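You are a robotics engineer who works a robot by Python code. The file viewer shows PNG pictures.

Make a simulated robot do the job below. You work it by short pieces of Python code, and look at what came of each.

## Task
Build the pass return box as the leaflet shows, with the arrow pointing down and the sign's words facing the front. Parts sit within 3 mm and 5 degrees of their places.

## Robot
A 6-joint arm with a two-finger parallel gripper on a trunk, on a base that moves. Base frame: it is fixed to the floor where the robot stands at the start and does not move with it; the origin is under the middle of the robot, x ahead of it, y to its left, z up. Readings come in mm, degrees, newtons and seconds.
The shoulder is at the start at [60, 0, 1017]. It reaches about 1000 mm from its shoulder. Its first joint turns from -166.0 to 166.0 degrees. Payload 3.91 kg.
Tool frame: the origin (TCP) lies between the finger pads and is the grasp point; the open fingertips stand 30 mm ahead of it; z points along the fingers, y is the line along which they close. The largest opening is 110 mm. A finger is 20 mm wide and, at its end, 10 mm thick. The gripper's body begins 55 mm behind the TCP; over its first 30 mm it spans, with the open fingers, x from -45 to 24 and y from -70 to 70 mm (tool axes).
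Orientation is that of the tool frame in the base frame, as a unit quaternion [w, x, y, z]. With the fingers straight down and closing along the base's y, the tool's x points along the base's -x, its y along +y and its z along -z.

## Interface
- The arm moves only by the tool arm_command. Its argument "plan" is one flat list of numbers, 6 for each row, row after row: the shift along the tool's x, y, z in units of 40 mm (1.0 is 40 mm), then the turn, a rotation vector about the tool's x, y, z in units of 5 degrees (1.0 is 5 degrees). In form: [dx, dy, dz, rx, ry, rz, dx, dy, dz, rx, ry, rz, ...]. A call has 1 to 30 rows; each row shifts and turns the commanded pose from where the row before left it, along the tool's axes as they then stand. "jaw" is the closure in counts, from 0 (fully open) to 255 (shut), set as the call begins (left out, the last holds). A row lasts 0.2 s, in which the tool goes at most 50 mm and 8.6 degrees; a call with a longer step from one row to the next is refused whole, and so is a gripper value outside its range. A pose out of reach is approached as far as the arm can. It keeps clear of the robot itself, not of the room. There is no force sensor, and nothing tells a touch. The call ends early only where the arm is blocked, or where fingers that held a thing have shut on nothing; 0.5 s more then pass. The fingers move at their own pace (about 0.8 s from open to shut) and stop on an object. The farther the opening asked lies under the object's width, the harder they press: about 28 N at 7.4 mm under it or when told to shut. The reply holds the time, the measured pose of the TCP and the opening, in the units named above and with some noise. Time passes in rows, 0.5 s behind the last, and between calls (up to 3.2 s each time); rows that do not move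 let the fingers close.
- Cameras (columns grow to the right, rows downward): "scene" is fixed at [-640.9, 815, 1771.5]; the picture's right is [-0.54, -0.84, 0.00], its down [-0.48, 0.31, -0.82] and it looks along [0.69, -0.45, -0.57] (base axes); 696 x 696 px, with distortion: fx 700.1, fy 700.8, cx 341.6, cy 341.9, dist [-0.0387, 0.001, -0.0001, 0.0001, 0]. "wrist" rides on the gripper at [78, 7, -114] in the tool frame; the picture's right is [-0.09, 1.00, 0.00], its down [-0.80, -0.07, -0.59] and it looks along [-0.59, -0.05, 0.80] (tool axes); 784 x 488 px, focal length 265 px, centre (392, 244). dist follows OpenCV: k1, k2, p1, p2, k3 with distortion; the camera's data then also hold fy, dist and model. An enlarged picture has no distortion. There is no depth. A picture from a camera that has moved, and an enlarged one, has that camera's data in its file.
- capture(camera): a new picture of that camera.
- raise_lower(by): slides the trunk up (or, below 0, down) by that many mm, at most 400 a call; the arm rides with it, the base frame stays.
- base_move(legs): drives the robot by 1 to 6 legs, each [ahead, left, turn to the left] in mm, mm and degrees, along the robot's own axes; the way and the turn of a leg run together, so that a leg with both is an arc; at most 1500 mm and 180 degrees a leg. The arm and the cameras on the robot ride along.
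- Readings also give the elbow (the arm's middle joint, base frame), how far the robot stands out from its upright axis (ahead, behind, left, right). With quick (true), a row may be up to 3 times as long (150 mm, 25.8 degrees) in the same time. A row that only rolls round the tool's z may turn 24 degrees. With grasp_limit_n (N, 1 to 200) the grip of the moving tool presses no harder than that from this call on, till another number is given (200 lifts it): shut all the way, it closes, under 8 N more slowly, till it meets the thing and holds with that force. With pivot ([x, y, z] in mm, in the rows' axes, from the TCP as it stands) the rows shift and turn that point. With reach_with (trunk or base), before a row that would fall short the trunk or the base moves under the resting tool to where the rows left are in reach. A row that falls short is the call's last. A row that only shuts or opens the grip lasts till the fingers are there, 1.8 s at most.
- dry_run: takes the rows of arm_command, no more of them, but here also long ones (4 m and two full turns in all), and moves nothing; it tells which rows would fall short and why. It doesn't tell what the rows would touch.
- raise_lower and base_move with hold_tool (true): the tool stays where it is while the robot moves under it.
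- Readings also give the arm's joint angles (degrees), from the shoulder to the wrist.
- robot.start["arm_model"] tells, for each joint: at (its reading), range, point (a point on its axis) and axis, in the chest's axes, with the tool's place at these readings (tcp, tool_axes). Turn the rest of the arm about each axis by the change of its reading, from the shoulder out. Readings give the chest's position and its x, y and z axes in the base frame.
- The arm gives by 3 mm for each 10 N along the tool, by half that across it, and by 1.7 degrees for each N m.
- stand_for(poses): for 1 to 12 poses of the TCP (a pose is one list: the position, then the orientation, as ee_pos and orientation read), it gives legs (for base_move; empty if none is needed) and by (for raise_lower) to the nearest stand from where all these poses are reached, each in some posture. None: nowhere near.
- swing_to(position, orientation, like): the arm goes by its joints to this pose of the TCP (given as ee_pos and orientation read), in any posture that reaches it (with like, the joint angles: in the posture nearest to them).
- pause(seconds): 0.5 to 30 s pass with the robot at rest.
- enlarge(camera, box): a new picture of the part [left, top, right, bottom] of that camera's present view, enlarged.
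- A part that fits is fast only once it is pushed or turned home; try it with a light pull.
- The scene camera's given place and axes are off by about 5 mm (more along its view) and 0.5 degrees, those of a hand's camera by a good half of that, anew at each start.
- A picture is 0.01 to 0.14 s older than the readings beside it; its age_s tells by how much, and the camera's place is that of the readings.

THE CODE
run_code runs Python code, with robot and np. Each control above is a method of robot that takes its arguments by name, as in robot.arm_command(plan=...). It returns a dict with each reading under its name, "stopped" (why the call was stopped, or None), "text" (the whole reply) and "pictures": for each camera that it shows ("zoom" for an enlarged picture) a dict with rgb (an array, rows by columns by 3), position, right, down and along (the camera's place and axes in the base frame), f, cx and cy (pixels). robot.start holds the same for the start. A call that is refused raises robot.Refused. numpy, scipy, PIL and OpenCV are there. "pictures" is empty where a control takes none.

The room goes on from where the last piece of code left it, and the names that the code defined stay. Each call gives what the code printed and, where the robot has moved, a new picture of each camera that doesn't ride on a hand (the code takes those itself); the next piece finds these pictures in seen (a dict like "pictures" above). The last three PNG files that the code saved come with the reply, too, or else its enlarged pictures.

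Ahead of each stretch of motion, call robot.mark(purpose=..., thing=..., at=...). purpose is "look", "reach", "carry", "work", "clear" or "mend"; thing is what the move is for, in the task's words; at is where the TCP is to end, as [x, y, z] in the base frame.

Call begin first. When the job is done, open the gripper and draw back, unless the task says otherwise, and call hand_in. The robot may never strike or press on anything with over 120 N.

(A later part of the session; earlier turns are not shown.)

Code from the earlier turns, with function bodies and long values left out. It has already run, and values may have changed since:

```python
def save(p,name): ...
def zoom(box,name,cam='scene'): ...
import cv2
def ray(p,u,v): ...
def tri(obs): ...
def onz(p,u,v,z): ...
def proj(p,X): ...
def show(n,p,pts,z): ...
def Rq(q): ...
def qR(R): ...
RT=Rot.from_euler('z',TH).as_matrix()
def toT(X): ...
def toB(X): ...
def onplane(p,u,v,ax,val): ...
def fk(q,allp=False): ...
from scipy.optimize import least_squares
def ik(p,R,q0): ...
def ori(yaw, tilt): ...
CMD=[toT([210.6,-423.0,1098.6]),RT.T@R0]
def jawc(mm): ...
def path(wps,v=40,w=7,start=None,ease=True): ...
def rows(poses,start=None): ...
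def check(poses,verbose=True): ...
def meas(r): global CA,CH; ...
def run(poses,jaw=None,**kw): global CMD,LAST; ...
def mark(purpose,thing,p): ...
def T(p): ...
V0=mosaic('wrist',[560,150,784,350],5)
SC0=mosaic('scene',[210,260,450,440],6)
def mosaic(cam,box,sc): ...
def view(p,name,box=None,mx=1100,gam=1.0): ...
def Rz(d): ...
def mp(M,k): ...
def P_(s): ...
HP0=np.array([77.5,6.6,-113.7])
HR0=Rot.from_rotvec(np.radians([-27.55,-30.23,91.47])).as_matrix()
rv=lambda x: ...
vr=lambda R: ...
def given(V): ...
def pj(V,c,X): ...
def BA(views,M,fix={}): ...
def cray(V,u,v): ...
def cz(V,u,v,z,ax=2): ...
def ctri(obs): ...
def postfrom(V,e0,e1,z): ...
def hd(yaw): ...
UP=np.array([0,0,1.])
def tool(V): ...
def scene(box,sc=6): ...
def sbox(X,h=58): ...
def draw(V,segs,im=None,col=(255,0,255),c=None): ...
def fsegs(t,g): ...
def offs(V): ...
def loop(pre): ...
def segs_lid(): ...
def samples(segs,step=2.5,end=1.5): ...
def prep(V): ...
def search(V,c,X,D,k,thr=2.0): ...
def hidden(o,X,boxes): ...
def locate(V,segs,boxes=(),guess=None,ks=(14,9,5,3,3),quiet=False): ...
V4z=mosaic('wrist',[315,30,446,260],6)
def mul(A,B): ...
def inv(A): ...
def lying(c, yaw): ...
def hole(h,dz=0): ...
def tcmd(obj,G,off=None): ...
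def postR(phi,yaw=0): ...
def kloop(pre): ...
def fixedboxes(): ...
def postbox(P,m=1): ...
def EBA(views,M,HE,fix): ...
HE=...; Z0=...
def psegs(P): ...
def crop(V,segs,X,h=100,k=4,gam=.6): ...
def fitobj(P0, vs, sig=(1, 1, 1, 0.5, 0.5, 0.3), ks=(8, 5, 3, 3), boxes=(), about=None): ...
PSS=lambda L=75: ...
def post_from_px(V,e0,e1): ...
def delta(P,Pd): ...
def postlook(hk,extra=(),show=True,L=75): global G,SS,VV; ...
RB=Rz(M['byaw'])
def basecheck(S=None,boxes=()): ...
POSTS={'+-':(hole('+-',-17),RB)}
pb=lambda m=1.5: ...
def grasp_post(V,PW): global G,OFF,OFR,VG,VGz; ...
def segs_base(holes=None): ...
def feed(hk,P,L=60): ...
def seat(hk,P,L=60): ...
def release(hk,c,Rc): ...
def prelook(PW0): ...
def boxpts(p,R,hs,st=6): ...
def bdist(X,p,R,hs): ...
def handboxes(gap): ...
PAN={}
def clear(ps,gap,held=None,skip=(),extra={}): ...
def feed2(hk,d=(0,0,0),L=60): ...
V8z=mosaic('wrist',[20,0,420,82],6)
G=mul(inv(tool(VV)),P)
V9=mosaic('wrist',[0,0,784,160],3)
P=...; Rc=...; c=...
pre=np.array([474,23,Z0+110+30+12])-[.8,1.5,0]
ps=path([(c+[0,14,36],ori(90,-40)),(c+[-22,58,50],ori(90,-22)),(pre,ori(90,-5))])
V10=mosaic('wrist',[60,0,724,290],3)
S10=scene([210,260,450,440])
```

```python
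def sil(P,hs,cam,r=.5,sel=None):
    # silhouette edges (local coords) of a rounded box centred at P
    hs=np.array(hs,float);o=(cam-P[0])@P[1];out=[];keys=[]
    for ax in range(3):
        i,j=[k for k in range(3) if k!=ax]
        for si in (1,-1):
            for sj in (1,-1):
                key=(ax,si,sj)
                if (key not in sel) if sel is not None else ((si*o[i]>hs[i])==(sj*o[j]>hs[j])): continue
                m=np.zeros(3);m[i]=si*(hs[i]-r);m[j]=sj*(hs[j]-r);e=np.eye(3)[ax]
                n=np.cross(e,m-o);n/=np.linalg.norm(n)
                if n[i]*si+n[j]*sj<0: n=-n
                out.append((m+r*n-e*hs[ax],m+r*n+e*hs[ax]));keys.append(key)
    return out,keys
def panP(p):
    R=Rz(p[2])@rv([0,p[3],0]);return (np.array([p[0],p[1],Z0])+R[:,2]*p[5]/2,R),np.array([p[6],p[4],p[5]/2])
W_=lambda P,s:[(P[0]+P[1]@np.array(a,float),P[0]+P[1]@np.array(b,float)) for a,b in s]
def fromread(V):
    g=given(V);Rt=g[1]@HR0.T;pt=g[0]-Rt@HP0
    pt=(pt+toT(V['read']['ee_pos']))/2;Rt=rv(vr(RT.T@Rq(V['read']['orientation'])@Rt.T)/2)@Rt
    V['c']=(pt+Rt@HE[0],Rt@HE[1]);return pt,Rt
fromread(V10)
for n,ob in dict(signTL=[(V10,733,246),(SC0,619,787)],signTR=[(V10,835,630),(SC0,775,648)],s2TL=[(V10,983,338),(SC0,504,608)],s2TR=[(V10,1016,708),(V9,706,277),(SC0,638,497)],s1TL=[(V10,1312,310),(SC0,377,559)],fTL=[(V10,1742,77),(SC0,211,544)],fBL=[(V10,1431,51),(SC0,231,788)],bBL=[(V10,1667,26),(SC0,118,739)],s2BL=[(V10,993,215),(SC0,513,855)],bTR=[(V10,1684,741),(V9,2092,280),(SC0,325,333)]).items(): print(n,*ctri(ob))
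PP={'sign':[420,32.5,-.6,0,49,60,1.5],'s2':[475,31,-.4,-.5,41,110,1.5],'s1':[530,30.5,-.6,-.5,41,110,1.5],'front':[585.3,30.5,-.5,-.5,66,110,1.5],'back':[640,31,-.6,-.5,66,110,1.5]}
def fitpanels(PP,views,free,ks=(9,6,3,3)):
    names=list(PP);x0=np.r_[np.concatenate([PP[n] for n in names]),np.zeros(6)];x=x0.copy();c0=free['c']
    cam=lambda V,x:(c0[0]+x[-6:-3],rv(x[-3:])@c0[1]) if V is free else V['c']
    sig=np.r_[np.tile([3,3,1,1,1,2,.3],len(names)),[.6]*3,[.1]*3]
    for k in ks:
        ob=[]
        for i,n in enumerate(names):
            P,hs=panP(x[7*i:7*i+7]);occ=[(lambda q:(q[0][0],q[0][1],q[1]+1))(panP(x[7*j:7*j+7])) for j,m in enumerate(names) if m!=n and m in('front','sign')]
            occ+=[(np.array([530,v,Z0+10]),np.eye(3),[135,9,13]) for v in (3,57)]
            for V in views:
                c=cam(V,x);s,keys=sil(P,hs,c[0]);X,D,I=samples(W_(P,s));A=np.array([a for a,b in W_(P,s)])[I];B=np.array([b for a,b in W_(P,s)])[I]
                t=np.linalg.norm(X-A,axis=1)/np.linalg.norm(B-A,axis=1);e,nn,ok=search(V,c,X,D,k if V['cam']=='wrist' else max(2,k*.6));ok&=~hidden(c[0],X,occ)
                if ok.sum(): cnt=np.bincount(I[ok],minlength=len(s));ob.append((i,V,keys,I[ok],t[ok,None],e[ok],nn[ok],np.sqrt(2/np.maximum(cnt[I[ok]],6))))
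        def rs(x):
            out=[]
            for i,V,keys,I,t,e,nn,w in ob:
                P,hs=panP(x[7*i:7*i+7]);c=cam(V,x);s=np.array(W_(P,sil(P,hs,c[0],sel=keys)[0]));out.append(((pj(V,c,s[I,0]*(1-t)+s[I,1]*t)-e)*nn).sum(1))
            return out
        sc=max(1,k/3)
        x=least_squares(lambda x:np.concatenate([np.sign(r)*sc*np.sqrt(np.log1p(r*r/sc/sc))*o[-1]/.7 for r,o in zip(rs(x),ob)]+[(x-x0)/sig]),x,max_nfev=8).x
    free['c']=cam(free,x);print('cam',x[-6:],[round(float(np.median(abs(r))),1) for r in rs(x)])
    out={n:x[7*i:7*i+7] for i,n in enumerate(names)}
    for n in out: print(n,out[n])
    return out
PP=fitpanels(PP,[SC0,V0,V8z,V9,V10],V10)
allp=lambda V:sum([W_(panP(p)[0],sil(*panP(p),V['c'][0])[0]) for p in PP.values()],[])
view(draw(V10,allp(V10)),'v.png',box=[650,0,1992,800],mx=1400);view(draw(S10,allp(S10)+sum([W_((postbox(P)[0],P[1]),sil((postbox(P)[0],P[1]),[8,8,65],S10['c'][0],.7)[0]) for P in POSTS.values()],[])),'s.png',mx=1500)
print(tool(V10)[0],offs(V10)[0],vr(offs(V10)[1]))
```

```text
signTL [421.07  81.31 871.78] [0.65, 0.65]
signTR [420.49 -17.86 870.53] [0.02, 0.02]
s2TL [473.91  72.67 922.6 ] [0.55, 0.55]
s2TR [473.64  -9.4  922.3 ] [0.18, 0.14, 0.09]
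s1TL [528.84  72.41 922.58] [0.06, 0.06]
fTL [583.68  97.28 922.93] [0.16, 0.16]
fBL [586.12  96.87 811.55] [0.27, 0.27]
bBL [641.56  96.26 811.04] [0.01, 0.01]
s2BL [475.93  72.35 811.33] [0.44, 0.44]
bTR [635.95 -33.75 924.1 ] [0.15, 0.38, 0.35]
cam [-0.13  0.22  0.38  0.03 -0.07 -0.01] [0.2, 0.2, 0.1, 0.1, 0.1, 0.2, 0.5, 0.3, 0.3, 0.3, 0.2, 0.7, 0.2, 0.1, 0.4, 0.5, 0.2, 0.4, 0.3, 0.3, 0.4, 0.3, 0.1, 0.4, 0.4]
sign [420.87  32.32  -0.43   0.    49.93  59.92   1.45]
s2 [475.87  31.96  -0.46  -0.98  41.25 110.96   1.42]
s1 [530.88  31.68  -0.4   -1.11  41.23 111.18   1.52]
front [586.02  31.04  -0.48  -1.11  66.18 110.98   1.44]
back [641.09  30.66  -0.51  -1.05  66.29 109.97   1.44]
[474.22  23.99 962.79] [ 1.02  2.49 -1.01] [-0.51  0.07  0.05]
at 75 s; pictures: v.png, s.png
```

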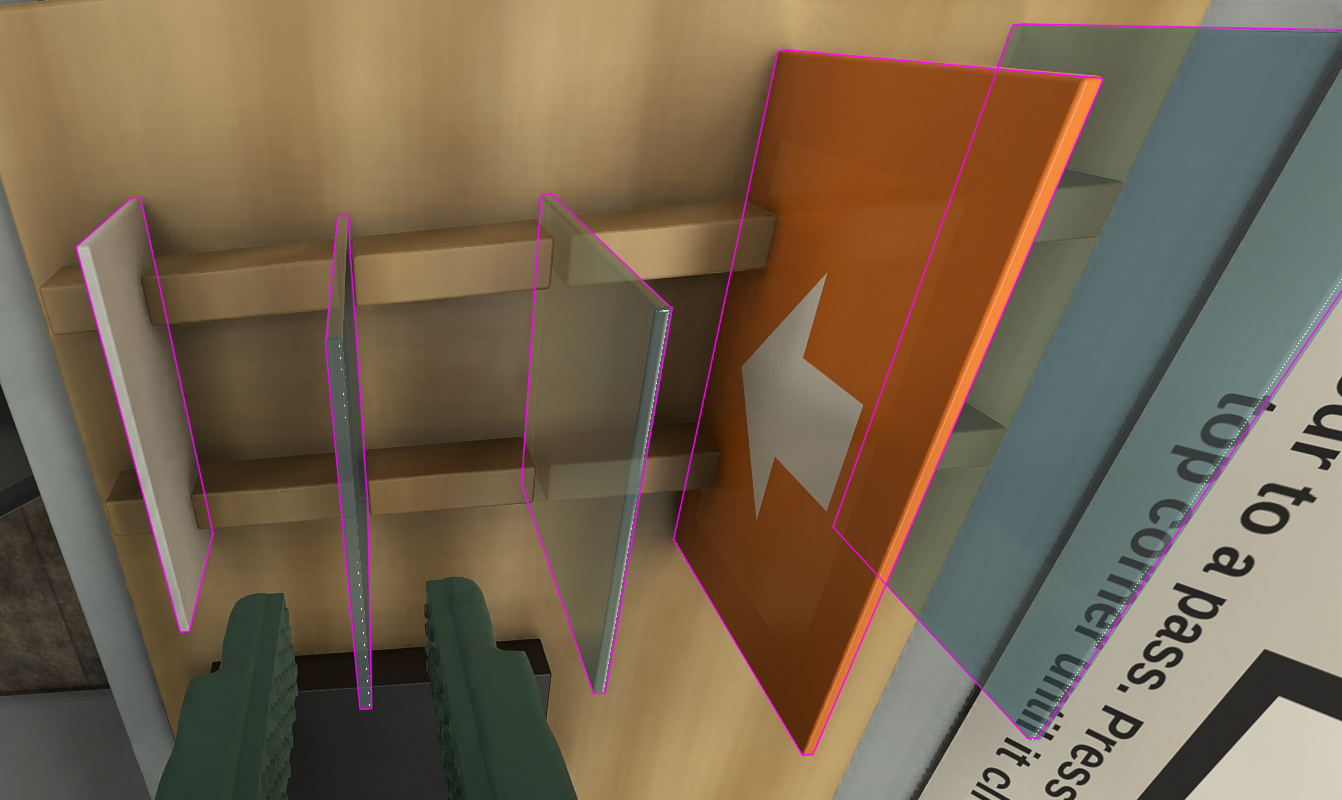

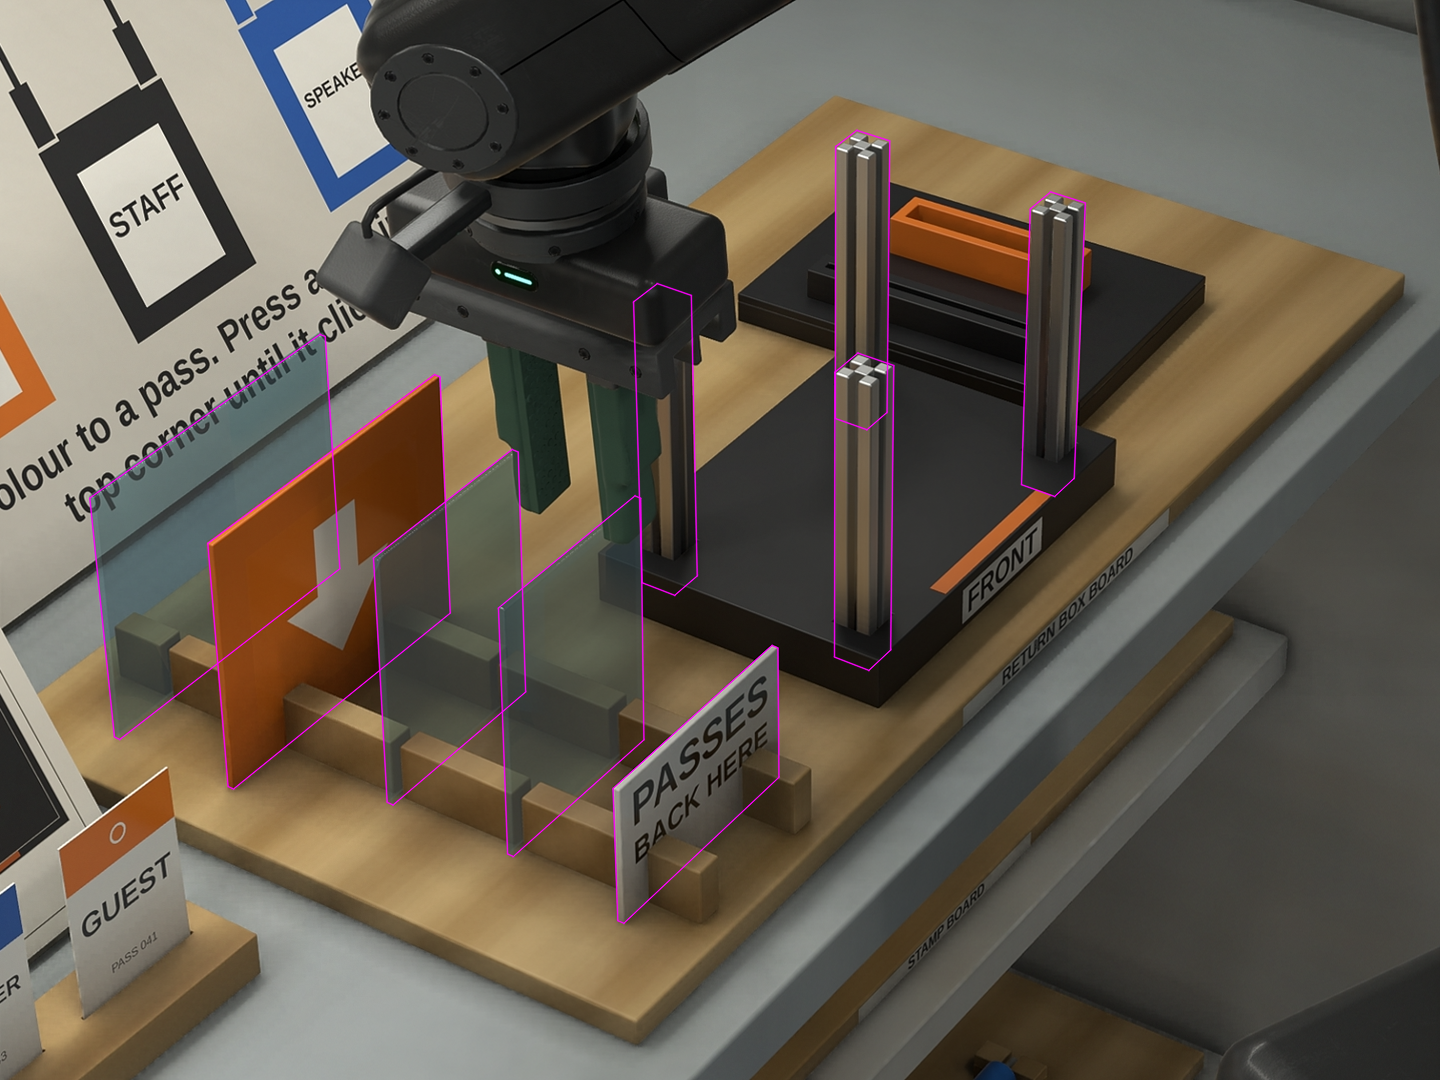

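```python
print('groove floor',cz(V4z,414,139.5,-239.4,1)[2]-Z0, 'groove w',np.linalg.norm(cz(V4z,423,650,Z0+11)-cz(V4z,470,650,Z0+11)))
for n in PP:
    if n!='sign': PP[n][5]=111;PP[n][4]=41.25 if n[0]=='s' else 66.25
    PP[n][6]=1.5;P_,hs=panP(PP[n]);PAN[n]=(P_[0],P_[1],hs)
def pgrasp(n,offv,tilt,depth=25):
    p=PP[n];R=Rz(p[2]);return np.array([p[0],p[1],Z0+p[5]+30-depth])-offv*R[:,1],ori(90+p[2],tilt)
OFF,OFR=offs(V10);g=pgrasp('s2',9,-5)
mark('reach','side panel',g[0])
run(path([(g[0]-OFF,OFR.T@g[1])],v=20))
run([tuple(CMD)],jaw=0)
def racksegs(V,skip):
    return sum([W_(panP(PP[n])[0],sil(*panP(PP[n]),V['c'][0])[0]) for n in PAN if n!=skip],[])
RAILS=[(np.array([530,v,Z0+10]),np.eye(3),[135,9,13]) for v in (3,57)]
def heldlook(n):
    global G,HS,VG,SG
    VG=mosaic('wrist',[160,0,660,290],4);fromread(VG);p=PP[n].copy();p[3]=0;P,HS=panP(p)
    t=locate(VG,racksegs(VG,n)+BOARD,RAILS+[(P[0],P[1],HS+1)])
    SG=scene(sbox(P[0]))
    sw=sil(P,HS,VG['c'][0])[0];ss=sil(P,HS,SG['c'][0])[0]
    P=fitobj(P,[(VG,sw),(SG,ss)],sig=(1,.4,.1,.05,.7,.5),ks=(6,4,3),boxes=RAILS+[mul(t,b[:2])+(b[2]+2,) for k,b in handboxes(3).items() if k[0]=='f'])
    G=mul(inv(t),P);print('G',G[0],'normal in tool',np.degrees(G[1][:,0]))
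    a=draw(VG,W_(P,sw));b=draw(SG,W_(P,ss));view(np.hstack([a[:,728:1128],cv2.resize(b,(1160,1160))]),'g.png',mx=1200)
    return P
b0=cz(V10,603,14,Z0);b1=cz(V10,765,530,Z0);print(b0,b1)
BOARD=[(b0,b1)]
PW=heldlook('s2')
```

```text
groove floor 11.006193348532065 groove w 4.891924057619426
t 76.2 stop None cmd [474.79  20.47 928.81] meas-cmd [ 0.85  2.68 -1.51] [-0.31  0.08  0.12] fk-cmd [-0.81  0.93 -1.43] [-0.27  0.18  0.13] gap 26.6 q [-41.3, 32.0, 0.0, 100.9, -6.0, 48.8, 111.7] chest [1.9, 0.2, 1017.0] [-432.0, 108.0]
t 76.9 stop None cmd [474.79  20.47 928.81] meas-cmd [ 0.85  2.68 -1.11] [-0.43  0.27  0.11] fk-cmd [-0.36  0.75 -0.18] [-0.36  0.15  0.18] gap 2.1 q [-41.3, 31.9, 0.0, 100.8, -6.1, 49.0, 111.7] chest [2.0, 0.2, 1017.0] [-432.0, 108.0]
[387.99 121.91 811.8 ] [388.08 -13.04 811.8 ]
locate n 396 inl 0.9 med 0.33 dx [-0.62 -0.21  0.06 -0.06 -0.18 -0.03] | tool [475.86  22.08 927.92] off [ 1.07  1.61 -0.88] [-0.42  0.04  0.05]
fit dx [ 0.06  0.35  0.03  0.02 -0.   -0.04] sd [0.06 0.09 0.09 0.05 0.06 0.13] [[0.5, 0.0, -0.0, 0.4], [-0.7, -0.1, -0.3, -0.6, -0.1]]
G [15.39 -0.04 59.49] normal in tool [-0.04 57.3   0.04]
at 77 s; pictures: scene, g.png
```

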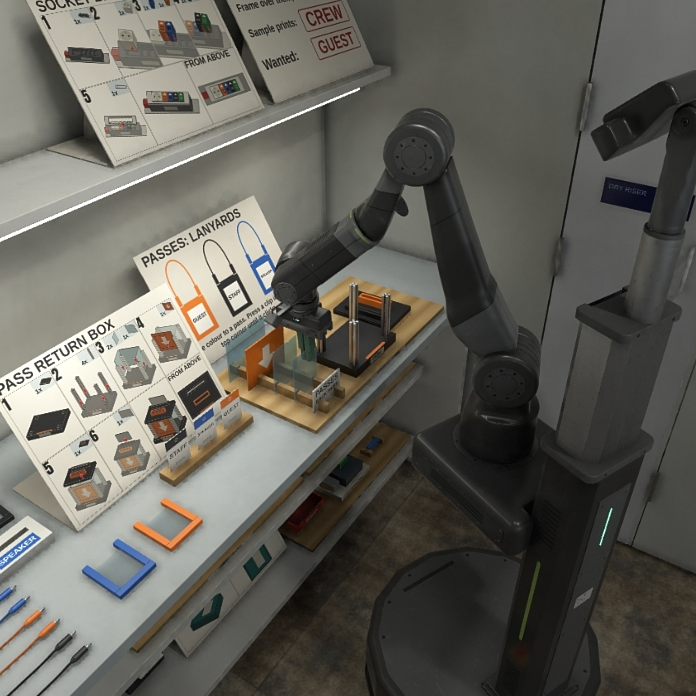

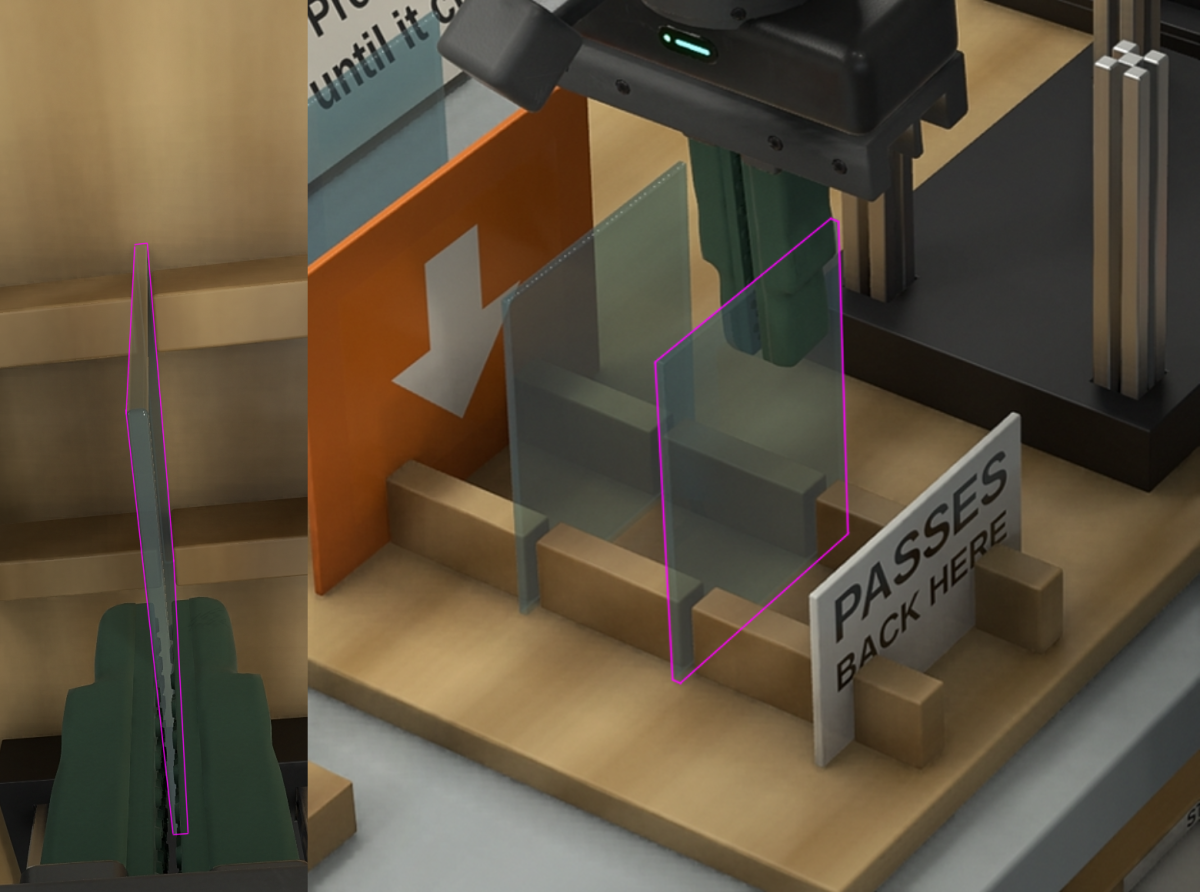

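```python
ZT=hole('--')[2]+113
def slot(k1,k2): # k1: near the hand camera
    a,b=hole(k1),hole(k2);y=(a-b)/np.linalg.norm(a-b);return (a+b)/2+55.5*UP,np.stack([np.cross(y,UP),y,UP],1)
def at(P,zb,d=(0,0),yaw=0,H=55.5): return np.array([P[0][0]+d[0],P[0][1]+d[1],zb+H]),Rz(yaw)@P[1]
OFF,OFR=offs(VG);OD=(np.array([.7,.6,-.3]),rv([-.1,0.1,.1]))
SL=slot('--','+-')
ps=path([tcmd(at(PW,Z0+35),G),tcmd(at(PW,928,(0,-8)),G),tcmd(at(PW,972,(0,-85),28),G),tcmd(at(SL,972,(0,35),-10),G,OD),tcmd(at(SL,ZT+7),G,OD)],v=42,w=8)+[tcmd(at(SL,ZT+3),G,OD)];check(ps)
clear(ps,3,(G[0],G[1],HS),skip=['s2'])
print([mul(p,G)[0].round(1) for p in ps[:4]])
```

```text
[475.  20. 951.] [-41.  29.   0. 100.  -5.  52. 111.] 0.0
[475.  19. 992.] [-41.  25.   0.  97.  -5.  59. 110.] 0.0
[ 475.   15. 1032.] [-40.  22.   0.  94.  -5.  65. 109.] 0.0
[ 476.   -2. 1064.] [-38.  20.   0.  91.  -5.  70. 102.] 0.0
[ 477.  -22. 1077.] [-35.  18.   0.  91.  -5.  71.  92.] 0.0
[ 478.  -41. 1085.] [-33.  18.   0.  90.  -5.  71.  81.] 0.0
[ 480.  -61. 1089.] [-30.  18.   0.  90.  -4.  71.  71.] 0.0
[ 480.  -82. 1089.] [-27.  18.   0.  89.  -4.  70.  60.] 0.0
[ 481. -102. 1089.] [-24.  18.   0.  89.  -3.  70.  49.] 0.0
[ 482. -121. 1089.] [-21.  18.   0.  89.  -3.  69.  38.] 0.0
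[ 482. -140. 1089.] [-18.  19.   0.  88.  -2.  69.  27.] 0.0
[ 483. -160. 1089.] [-15.  19.   0.  87.  -1.  69.  16.] 0.0
[ 483. -181. 1089.] [-12.  20.   0.  86.  -0.  69.   5.] 0.0
[ 483. -204. 1088.] [-9. 21.  0. 84.  1. 70. -6.] 0.0
[ 483. -223. 1078.] [ -6.  23.   0.  84.   1.  69. -14.] 0.0
[ 484. -234. 1071.] [ -5.  24.   0.  83.   2.  68. -19.] 0.0
[ 484. -234. 1067.] [ -5.  24.   0.  84.   2.  68. -19.] 0.0
17 every row is in reach
{'post+-': (3.3, 'held', 16), 'post--': (3.2, 'held', 16), 'post-+': (25.9, 'held', 9), 'post++': (28.6, 'held', 7), 's1': (36.8, 'f1', 0)}
[array([474.9,  31.1, 890.6]), array([474.9,  30.2, 931. ]), array([474.9,  26. , 971.3]), array([ 475. ,    9. , 1003.7])]
at 77 s; pictures: scene
```

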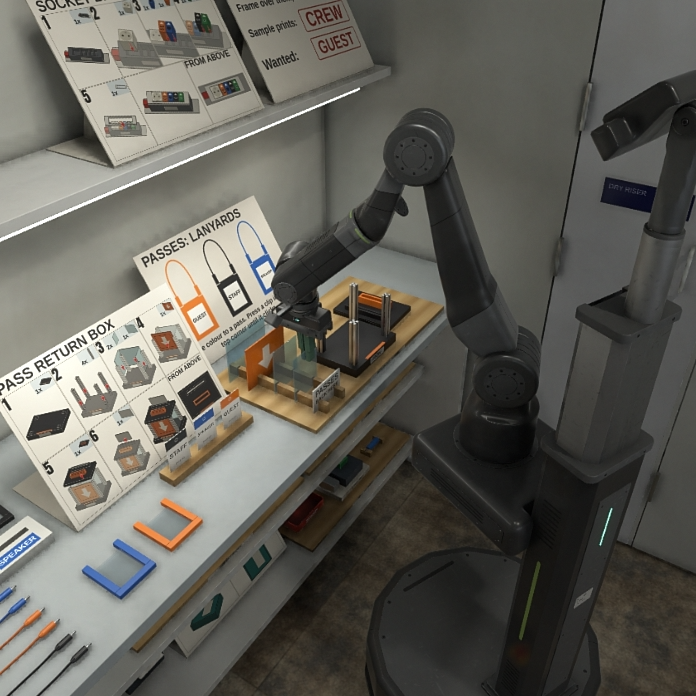

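```python
ps=[(CMD[0]+6*UP,CMD[1])]+ps
mark('carry','side panel',ps[-1][0]-116*UP);run(ps)
VV=mosaic('wrist',[230,0,560,230],5);SS=scene(sbox(at(SL,ZT-25)[0]));t=fromread(VV)
t=locate(VV,segs_base()+segs_lid(),fixedboxes()+pb()+[mul(t,G)+(HS+2,)])
P=mul(t,G);print(P[0]-at(SL,ZT)[0],vr(P[1]@SL[1].T))
save(VV,'v.png');save(SS,'s.png')
```

```text
t 81.6 stop None cmd [ 483.51 -233.76 1066.92] meas-cmd [ 0.64  1.9  -0.12] [-0.1   0.11 -0.1 ] fk-cmd [0.03 2.54 0.61] [-0.18  0.11 -0.  ] gap 2.1 q [-5.5, 23.9, 0.0, 83.8, 1.6, 67.6, -18.6] chest [0.8, -0.0, 1016.1] [-432.0, 108.0]
locate n 535 inl 0.9 med 0.45 dx [ 0.29 -0.34 -0.16  0.   -0.02  0.03] | tool [ 484.53 -231.74 1066.45] off [ 1.03  2.02 -0.47] [-0.06  0.13 -0.03]
[0.3  1.48 2.84] [ 0.04  0.03 -0.13]
at 82 s; pictures: scene, v.png, s.png
```

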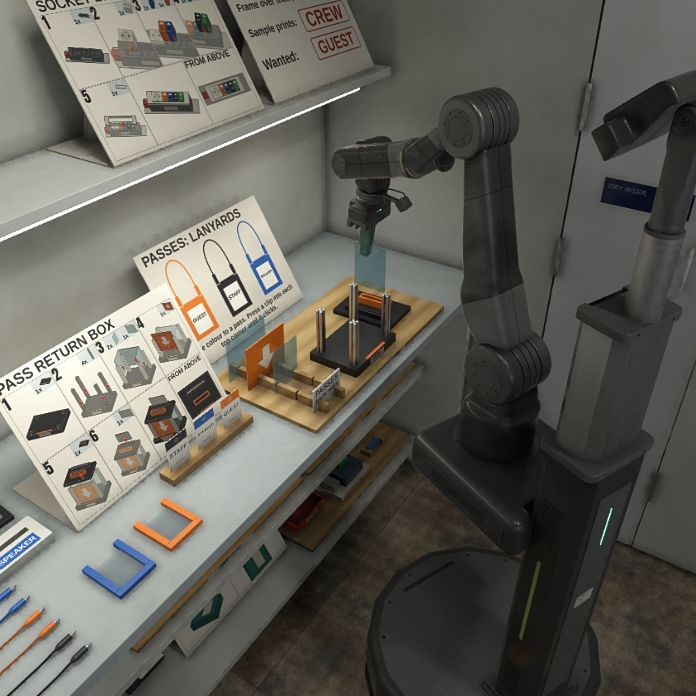

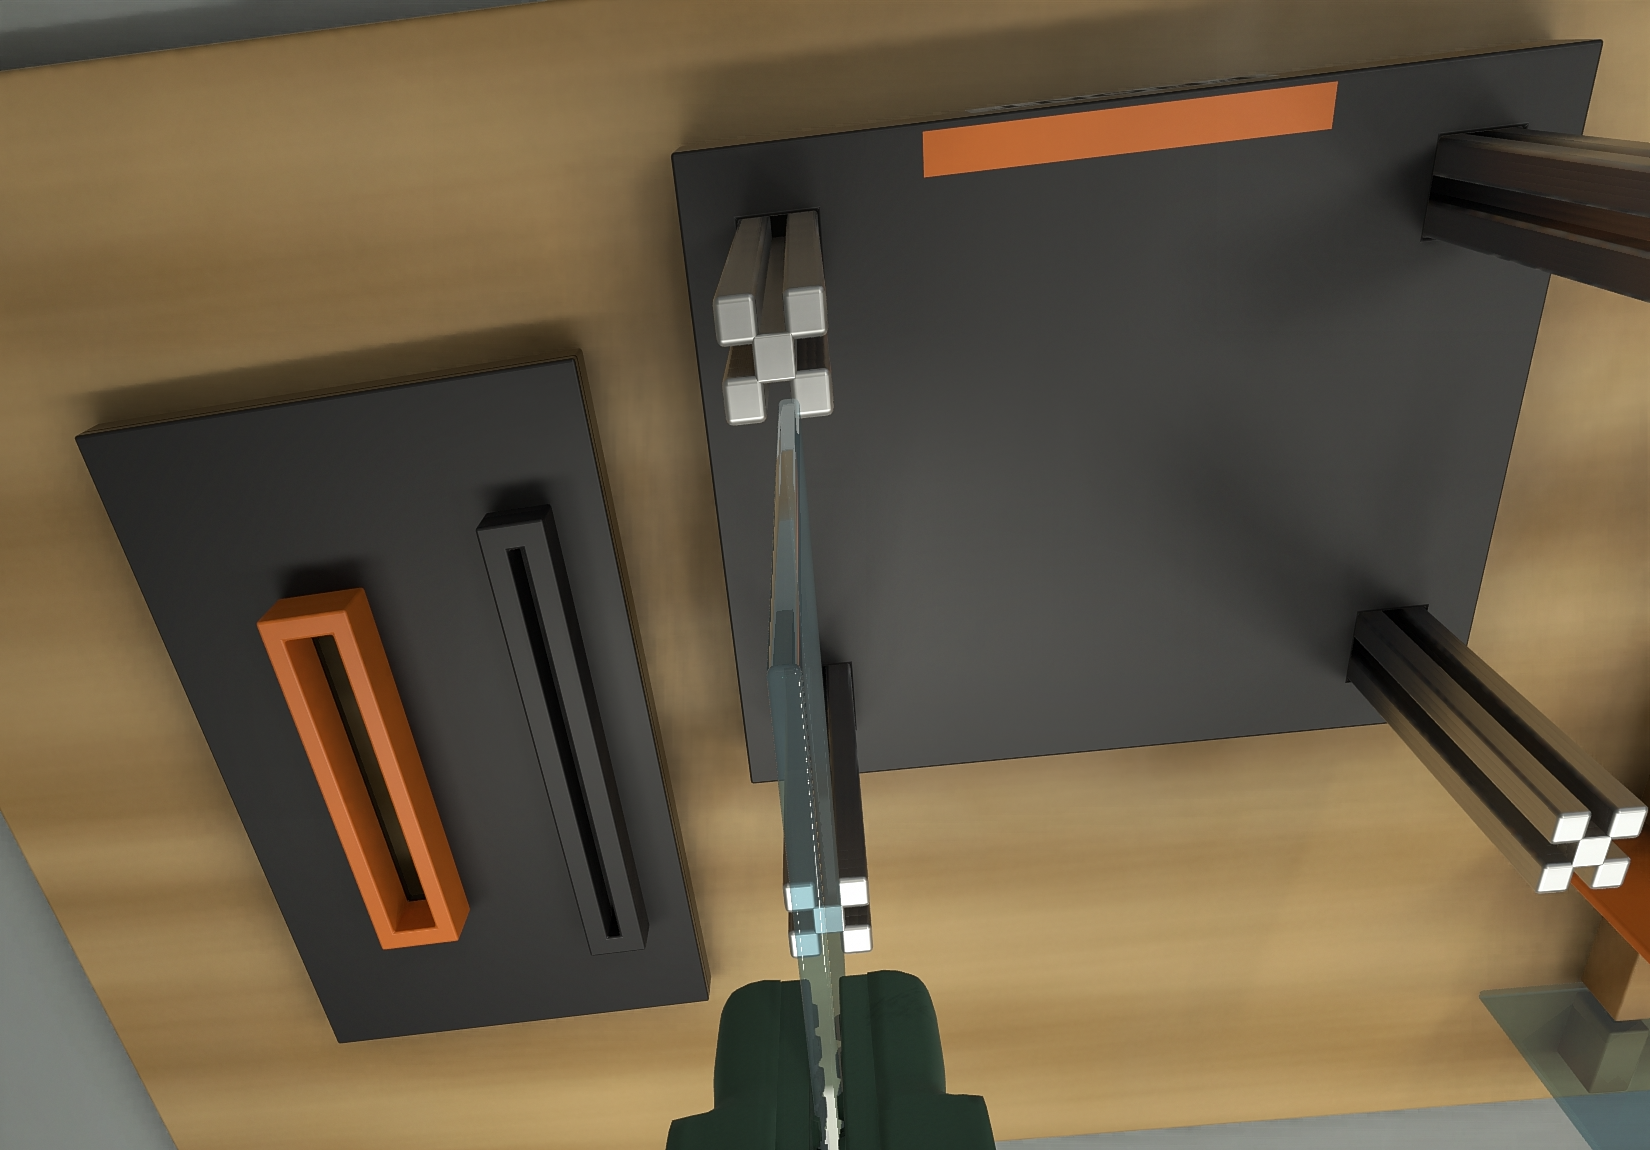

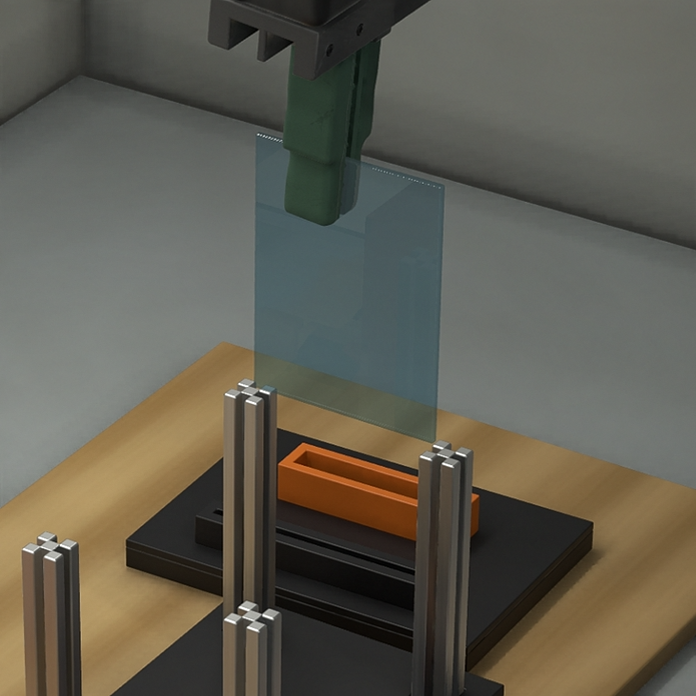

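```python
def topsegs(P,cam):
    out=[]
    for sx in (1,-1):
        for sy in (1,-1):
            cc=np.array([sx*5.1,sy*5.1,-10]);s,k=sil((P[0]+P[1]@cc,P[1]),[2.9,2.9,10],cam,.7)
            q=[cc+[a*2.65,b*2.65,9.8] for a,b in ((1,1),(1,-1),(-1,-1),(-1,1))];out+=list(zip(q,q[1:]+q[:1]))
    return out
TOP={k:(hole(k,113),RB) for k in POSTS}
def fittop(k,V,S=None):
    P=TOP[k];vs=[(V,topsegs(P,V['c'][0]))]
    P=fitobj(P,vs,sig=(1,1,.02,.05,.05,1),ks=(5,3,2.5));TOP[k]=P;print('top',k,P[0]-hole(k,113),vr(P[1]@RB.T)[2].round(2))
def fingerboxes(t): return [mul(t,b[:2])+(b[2]+2,) for k,b in handboxes(3).items() if k[0] in 'fb']
def panfit(k1,k2,t,show=True):
    global G
    P=mul(t,G)
    for k in (k1,k2): fittop(k,VV)
    sw=sil(P,HS,VV['c'][0])[0];ss=sil(P,HS,SS['c'][0])[0]
    P=fitobj(P,[(VV,sw),(SS,ss)],sig=(.3,.3,.3,.2,.2,.2),ks=(5,3,2.5),about=(0,0,45),boxes=pb(1)+fingerboxes(t));G=mul(inv(t),P)
    y=slot(k1,k2)[1][:,1];a=TOP[k1][0]-TOP[k1][1]@RB.T@y*5.5;b=TOP[k2][0]+TOP[k2][1]@RB.T@y*5.5;y=(a-b)*[1,1,0];print('span',np.linalg.norm(y).round(2)+11);y/=np.linalg.norm(y)
    T_=((a+b)/2+55.5*UP,np.stack([np.cross(y,UP),y,UP],1))
    for s in (1,-1): print('corner err (lat,along,z)',(P[0]+P[1]@[0,s*HS[1],-55.5]-T_[0])@T_[1]-[0,s*HS[1],-55.5])
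    print('rot',vr(T_[1].T@P[1]))
    if show:
        bot=[((x,-HS[1],-55.5),(x,HS[1],-55.5)) for x in (1.5,-1.5)]+[((-1.5,y,-55.5),(1.5,y,-55.5)) for y in (HS[1],-HS[1])]
        ims=[crop(VV,W_(P,bot)+W_(TOP[k],topsegs(TOP[k],VV['c'][0])),TOP[k][0],90,2,1)['rgb'] for k in (k1,k2)]+[crop(SS,W_(P,ss)+W_(TOP[k],topsegs(TOP[k],VV['c'][0])),TOP[k][0],45,4,1)['rgb'] for k in (k1,k2)]
        view(np.hstack(ims),'v.png',mx=1500)
    return P,T_
P,TG=panfit('--','+-',t);fittop('++',VV)
for k in POSTS:
    B=(hole(k,48),RB);s,keys=sil(B,[8,8,65],SS['c'][0],.7);print(k,end=' ');fitobj(B,[(SS,[q for q,kk in zip(s,keys) if kk[0]==2 or kk[2]==1])],sig=(.3,.3,2,.05,.05,.1),ks=(6,4))
```

```text
fit dx [-0.32  0.12  0.    0.   -0.   -0.04] sd [0.03 0.03 0.02 0.05 0.05 0.22] [[1.0, 0.7, 0.8, 0.2, 0.9, -2.0, 0.8, -0.1, 0.3, 0.3, 0.6, 0.4, 0.2, -2.4, 0.3, -0.1]]
top -- [-0.32  0.12  0.  ] -0.04
fit dx [-0.51  0.24 -0.   -0.    0.   -0.15] sd [0.06 0.04 0.02 0.05 0.05 0.36] [[-2.1, 0.1, -1.3, -1.7, -2.1, -1.8, -1.5, -0.1, 0.1, -0.4, 1.0, -1.9, -0.3, -1.8, -0.7, -0.0]]
top +- [-0.51  0.24 -0.  ] -0.15
fit dx [ 0.19  0.07  0.24 -0.06 -0.06 -0.03] sd [0.16 0.06 0.14 0.05 0.1  0.08] [[-0.0, 0.3, 0.3, 0.1, 0.4], [1.5, -0.0, 0.6, 0.4, 0.1, -0.1]]
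span 89.82
corner err (lat,along,z) [ 1.49 -0.97  3.05]
corner err (lat,along,z) [ 1.12 -0.97  3.09]
rot [-0.03  0.02 -0.26]
fit dx [-0.65 -0.53 -0.   -0.01 -0.   -0.66] sd [0.04 0.05 0.02 0.05 0.05 0.34] [[0.2, 0.7, -0.5, -1.1, -1.5, -1.2, -0.4, 0.4, 0.0, 1.2, 0.7, -0.8, 0.4, -0.8, 0.4, 0.4]]
top ++ [-0.65 -0.53 -0.  ] -0.66
+- fit dx [ 0.1   0.08 -1.11  0.   -0.01  0.  ] sd [0.19 0.26 0.26 0.05 0.05 0.1 ] [[-0.3, 0.2, 0.0, 0.3]]
-- fit dx [-0.18 -0.08 -1.09  0.   -0.01 -0.  ] sd [0.18 0.27 0.27 0.05 0.05 0.1 ] [[-0.4, 0.4, 0.0, 0.0]]
-+ fit dx [-0.    0.01 -0.8  -0.   -0.    0.  ] sd [0.19 0.26 0.27 0.05 0.05 0.1 ] [[-0.4, 0.0, -0.1, 0.2]]
++ fit dx [ 0.08  0.07 -1.04 -0.   -0.    0.  ] sd [0.2  0.25 0.27 0.05 0.05 0.1 ] [[-0.3, 0.1, -0.3, 0.5]]
at 82 s; pictures: v.png
```

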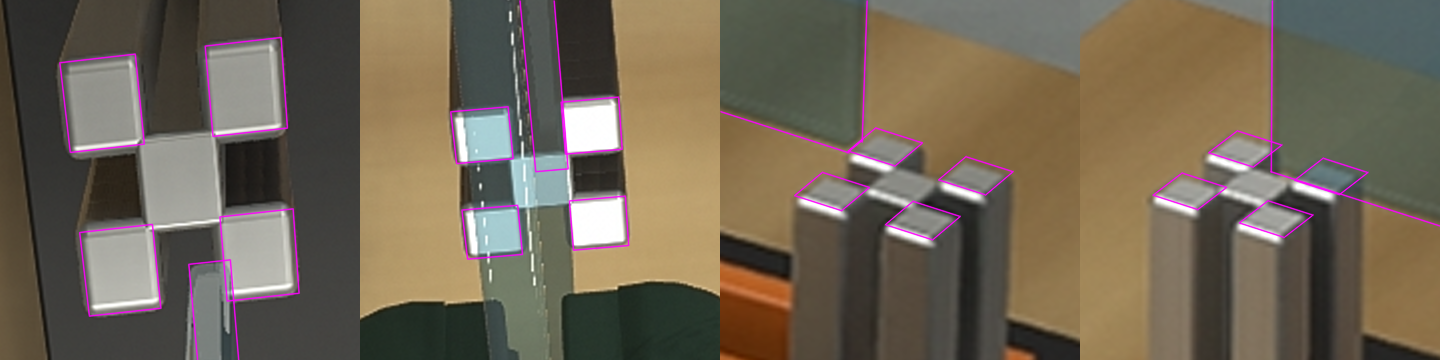

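```python
ZT=hole('--')[2]+112.1
TOP={k:(hole(k,112.1),RB) for k in POSTS}
def topsegs(P,cam):
    out=[]
    for sx in (1,-1):
        for sy in (1,-1):
            cc=np.array([sx*5.1,sy*5.1,0]);q=[cc+[a*2.7,b*2.7,-.25] for a,b in ((1,1),(1,-1),(-1,-1),(-1,1))];out+=list(zip(q,q[1:]+q[:1]))
    return out
def fittop(k,V,S=None):
    P=TOP[k];vs=[(V,topsegs(P,V['c'][0]))]
    P=fitobj(P,vs,sig=(1,1,.02,.05,.05,1),ks=(5,3,2.5));TOP[k]=P;print('top',k,P[0]-hole(k,112.1),vr(P[1]@RB.T)[2].round(2))
import io,contextlib
_fo=fitobj
def fitobj(*a,loud=False,**k):
    if loud: return _fo(*a,**k)
    with contextlib.redirect_stdout(io.StringIO()): return _fo(*a,**k)
P,TG=panfit('--','+-',t);fittop('++',VV)
def panlook(k1,k2,box,extra=()):
    global VV,SS
    VV=mosaic('wrist',box,5);SS=scene(sbox(at(slot(k1,k2),ZT-25)[0]));t=fromread(VV)
    t=locate(VV,segs_base()+segs_lid(),fixedboxes()+pb()+[mul(t,G)+(HS+2,)]+[(p,R,h+1.5) for p,R,h in PAN.values()])
    return panfit(k1,k2,t)
del PAN['s2']
c,Rc=delta(P,(TG[0]+1.3*UP+[0,.25,0],TG[1]))
run([(c,Rc)])
P,TG=panlook('--','+-',[230,0,560,230])
```

```text
top -- [-0.19  0.03  0.  ] 0.01
top +- [-0.22  0.2  -0.  ] 0.05
span 89.98
corner err (lat,along,z) [ 1.57 -0.75  4.03]
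corner err (lat,along,z) [ 1.17 -0.75  4.04]
rot [-0.01  0.03 -0.28]
top ++ [-0.15 -0.01 -0.  ] -0.55
t 82.3 stop None cmd [ 482.78 -234.9  1064.18] meas-cmd [ 1.58  2.28 -0.28] [-0.13  0.21  0.1 ] fk-cmd [-0.2   2.6  -0.08] [-0.15  0.16  0.18] gap 2.1 q [-5.3, 24.1, 0.0, 84.1, 1.7, 67.2, -19.3] chest [0.9, -0.1, 1016.1] [-432.0, 108.0]
locate n 534 inl 0.91 med 0.48 dx [-0.26 -0.43  0.05  0.08  0.01  0.05] | tool [ 484.18 -232.77 1063.61] off [ 1.39  2.13 -0.57] [-0.05  0.17  0.18]
top -- [-0.14  0.03  0.  ] -0.02
top +- [-0.15  0.11 -0.  ] 0.13
span 90.0
corner err (lat,along,z) [ 0.18 -0.38  1.38]
corner err (lat,along,z) [ 0.57 -0.38  1.31]
rot [ 0.05 -0.01  0.27]
at 82 s; pictures: scene, v.png
```

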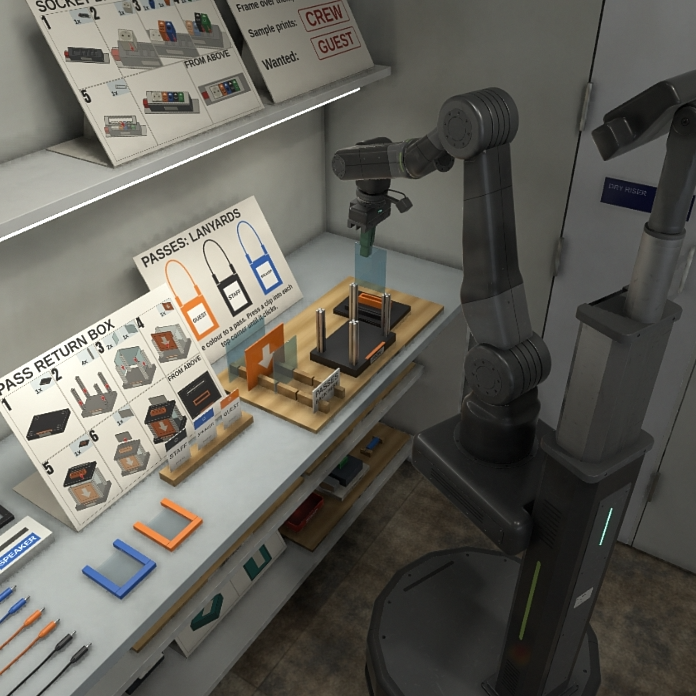

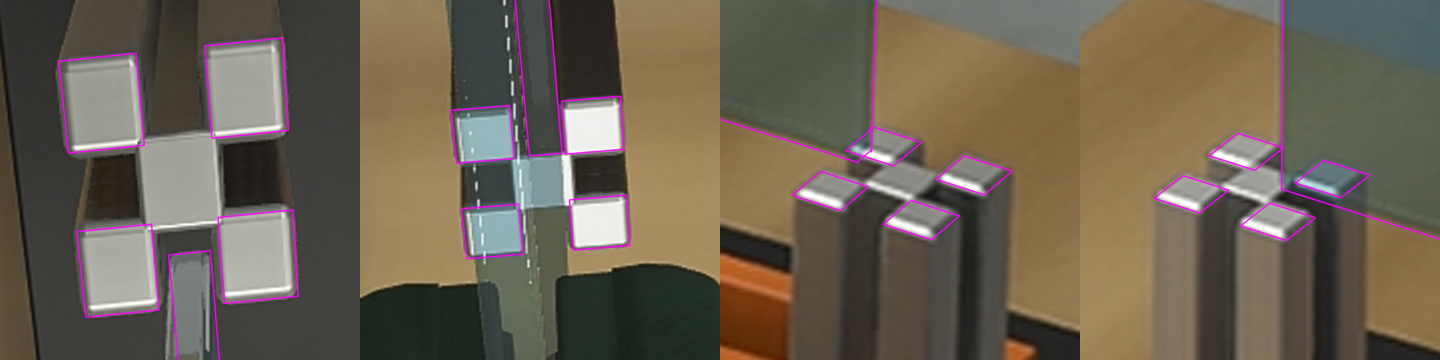

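```python
def pfeed(P,TG,k1,k2,box,thing,gain=.85):
    e=P[0]-TG[0];c=CMD[0]-[e[0]*gain,e[1]*gain,e[2]];Rc=CMD[1];mark('work',thing,c-112*UP)
    run([(c+min(e[2],.8)*UP,Rc),(c-.7*UP,Rc),(c-3.5*UP,Rc),(c-7*UP,Rc)])
    return panlook(k1,k2,box)
P,TG=pfeed(P,TG,'--','+-',[230,0,560,230],'side panel')
```

```text
t 83.5 stop None cmd [ 482.42 -235.21 1055.83] meas-cmd [1.48 2.8  0.57] [-0.13  0.21  0.1 ] fk-cmd [-0.7   2.28 -0.26] [-0.15  0.26  0.24] gap 2.1 q [-5.2, 24.6, 0.0, 84.9, 1.7, 66.0, -19.5] chest [0.8, -0.0, 1016.1] [-432.0, 108.0]
locate n 536 inl 0.87 med 0.48 dx [-0.36 -0.8  -0.66 -0.   -0.13  0.09] | tool [ 483.48 -233.3  1055.5 ] off [ 1.05  1.92 -0.33] [-0.1   0.17  0.2 ]
top -- [-0.15 -0.01  0.  ] 0.15
top +- [-0.1   0.12 -0.  ] -0.04
span 90.06
corner err (lat,along,z) [-0.48 -0.09 -6.86]
corner err (lat,along,z) [-0.04 -0.09 -6.85]
rot [-0.01  0.05  0.31]
at 83 s; pictures: scene, v.png
```

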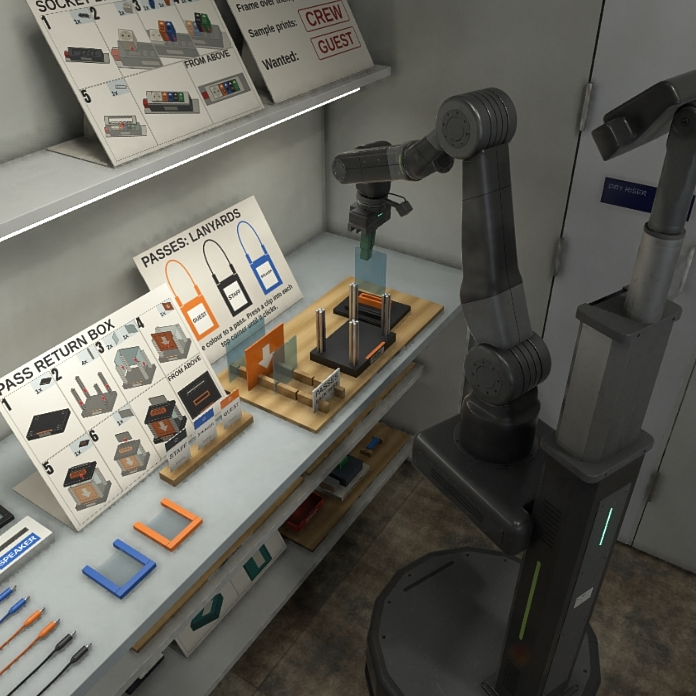

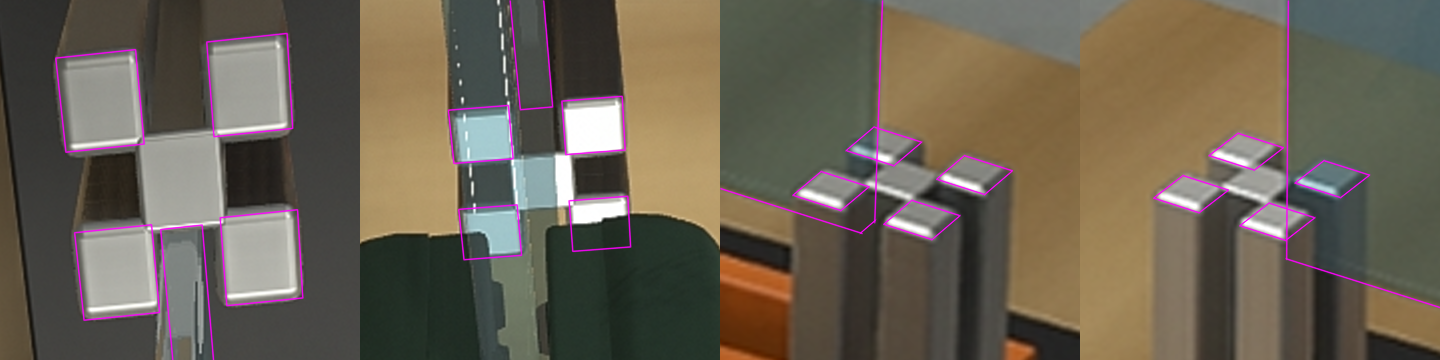

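```python
def pslide(P,TG,k1,k2,box,over=1.8):
    global VV,SS
    e=P[0]-TG[0];c=CMD[0]-[e[0]*.6,e[1]*.6,e[2]+112.1];Rc=CMD[1]
    run(path([(c+2*UP,Rc)],v=22)+[(c-over*UP,Rc)])
    VV=mosaic('wrist',box,4);SS=scene(sbox(slot(k1,k2)[0]));t=fromread(VV)
    t=locate(VV,segs_base()+segs_lid(),fixedboxes()+pb()+[mul(t,G)+(HS+2,)]+[(p,R,h+1.5) for p,R,h in PAN.values()])
    P=mul(t,G);S=slot(k1,k2);print('panel-slot',P[0]-S[0],vr(P[1]@S[1].T))
    a=draw(VV,W_(P,sil(P,HS,VV['c'][0])[0]));b=draw(SS,W_(P,sil(P,HS,SS['c'][0])[0]));k=696/a.shape[0]
    view(np.hstack([cv2.resize(a,(int(a.shape[1]*k),696),interpolation=cv2.INTER_AREA),b]),'v.png',mx=1500);return c,Rc
c,Rc=pslide(P,TG,'--','+-',[230,0,620,280])
```

```text
t 85.1 stop None cmd [ 482.38 -235.08  948.79] meas-cmd [0.23 2.7  1.81] [-0.27  0.12  0.09] fk-cmd [-0.54  2.06  2.48] [-0.23  0.07  0.25] gap 2.1 q [-5.2, 32.8, 0.0, 92.4, 2.0, 50.1, -20.1] chest [0.7, 0.1, 1016.3] [-432.0, 108.0]
locate n 468 inl 0.86 med 0.33 dx [-0.4  -0.34  0.03  0.07 -0.06  0.07] | tool [ 483.06 -233.03  950.75] off [0.68 2.05 1.96] [-0.14  0.09  0.2 ]
panel-slot [-0.38  0.07  0.47] [-0.09 -0.08  0.39]
at 85 s; pictures: scene, v.png
```

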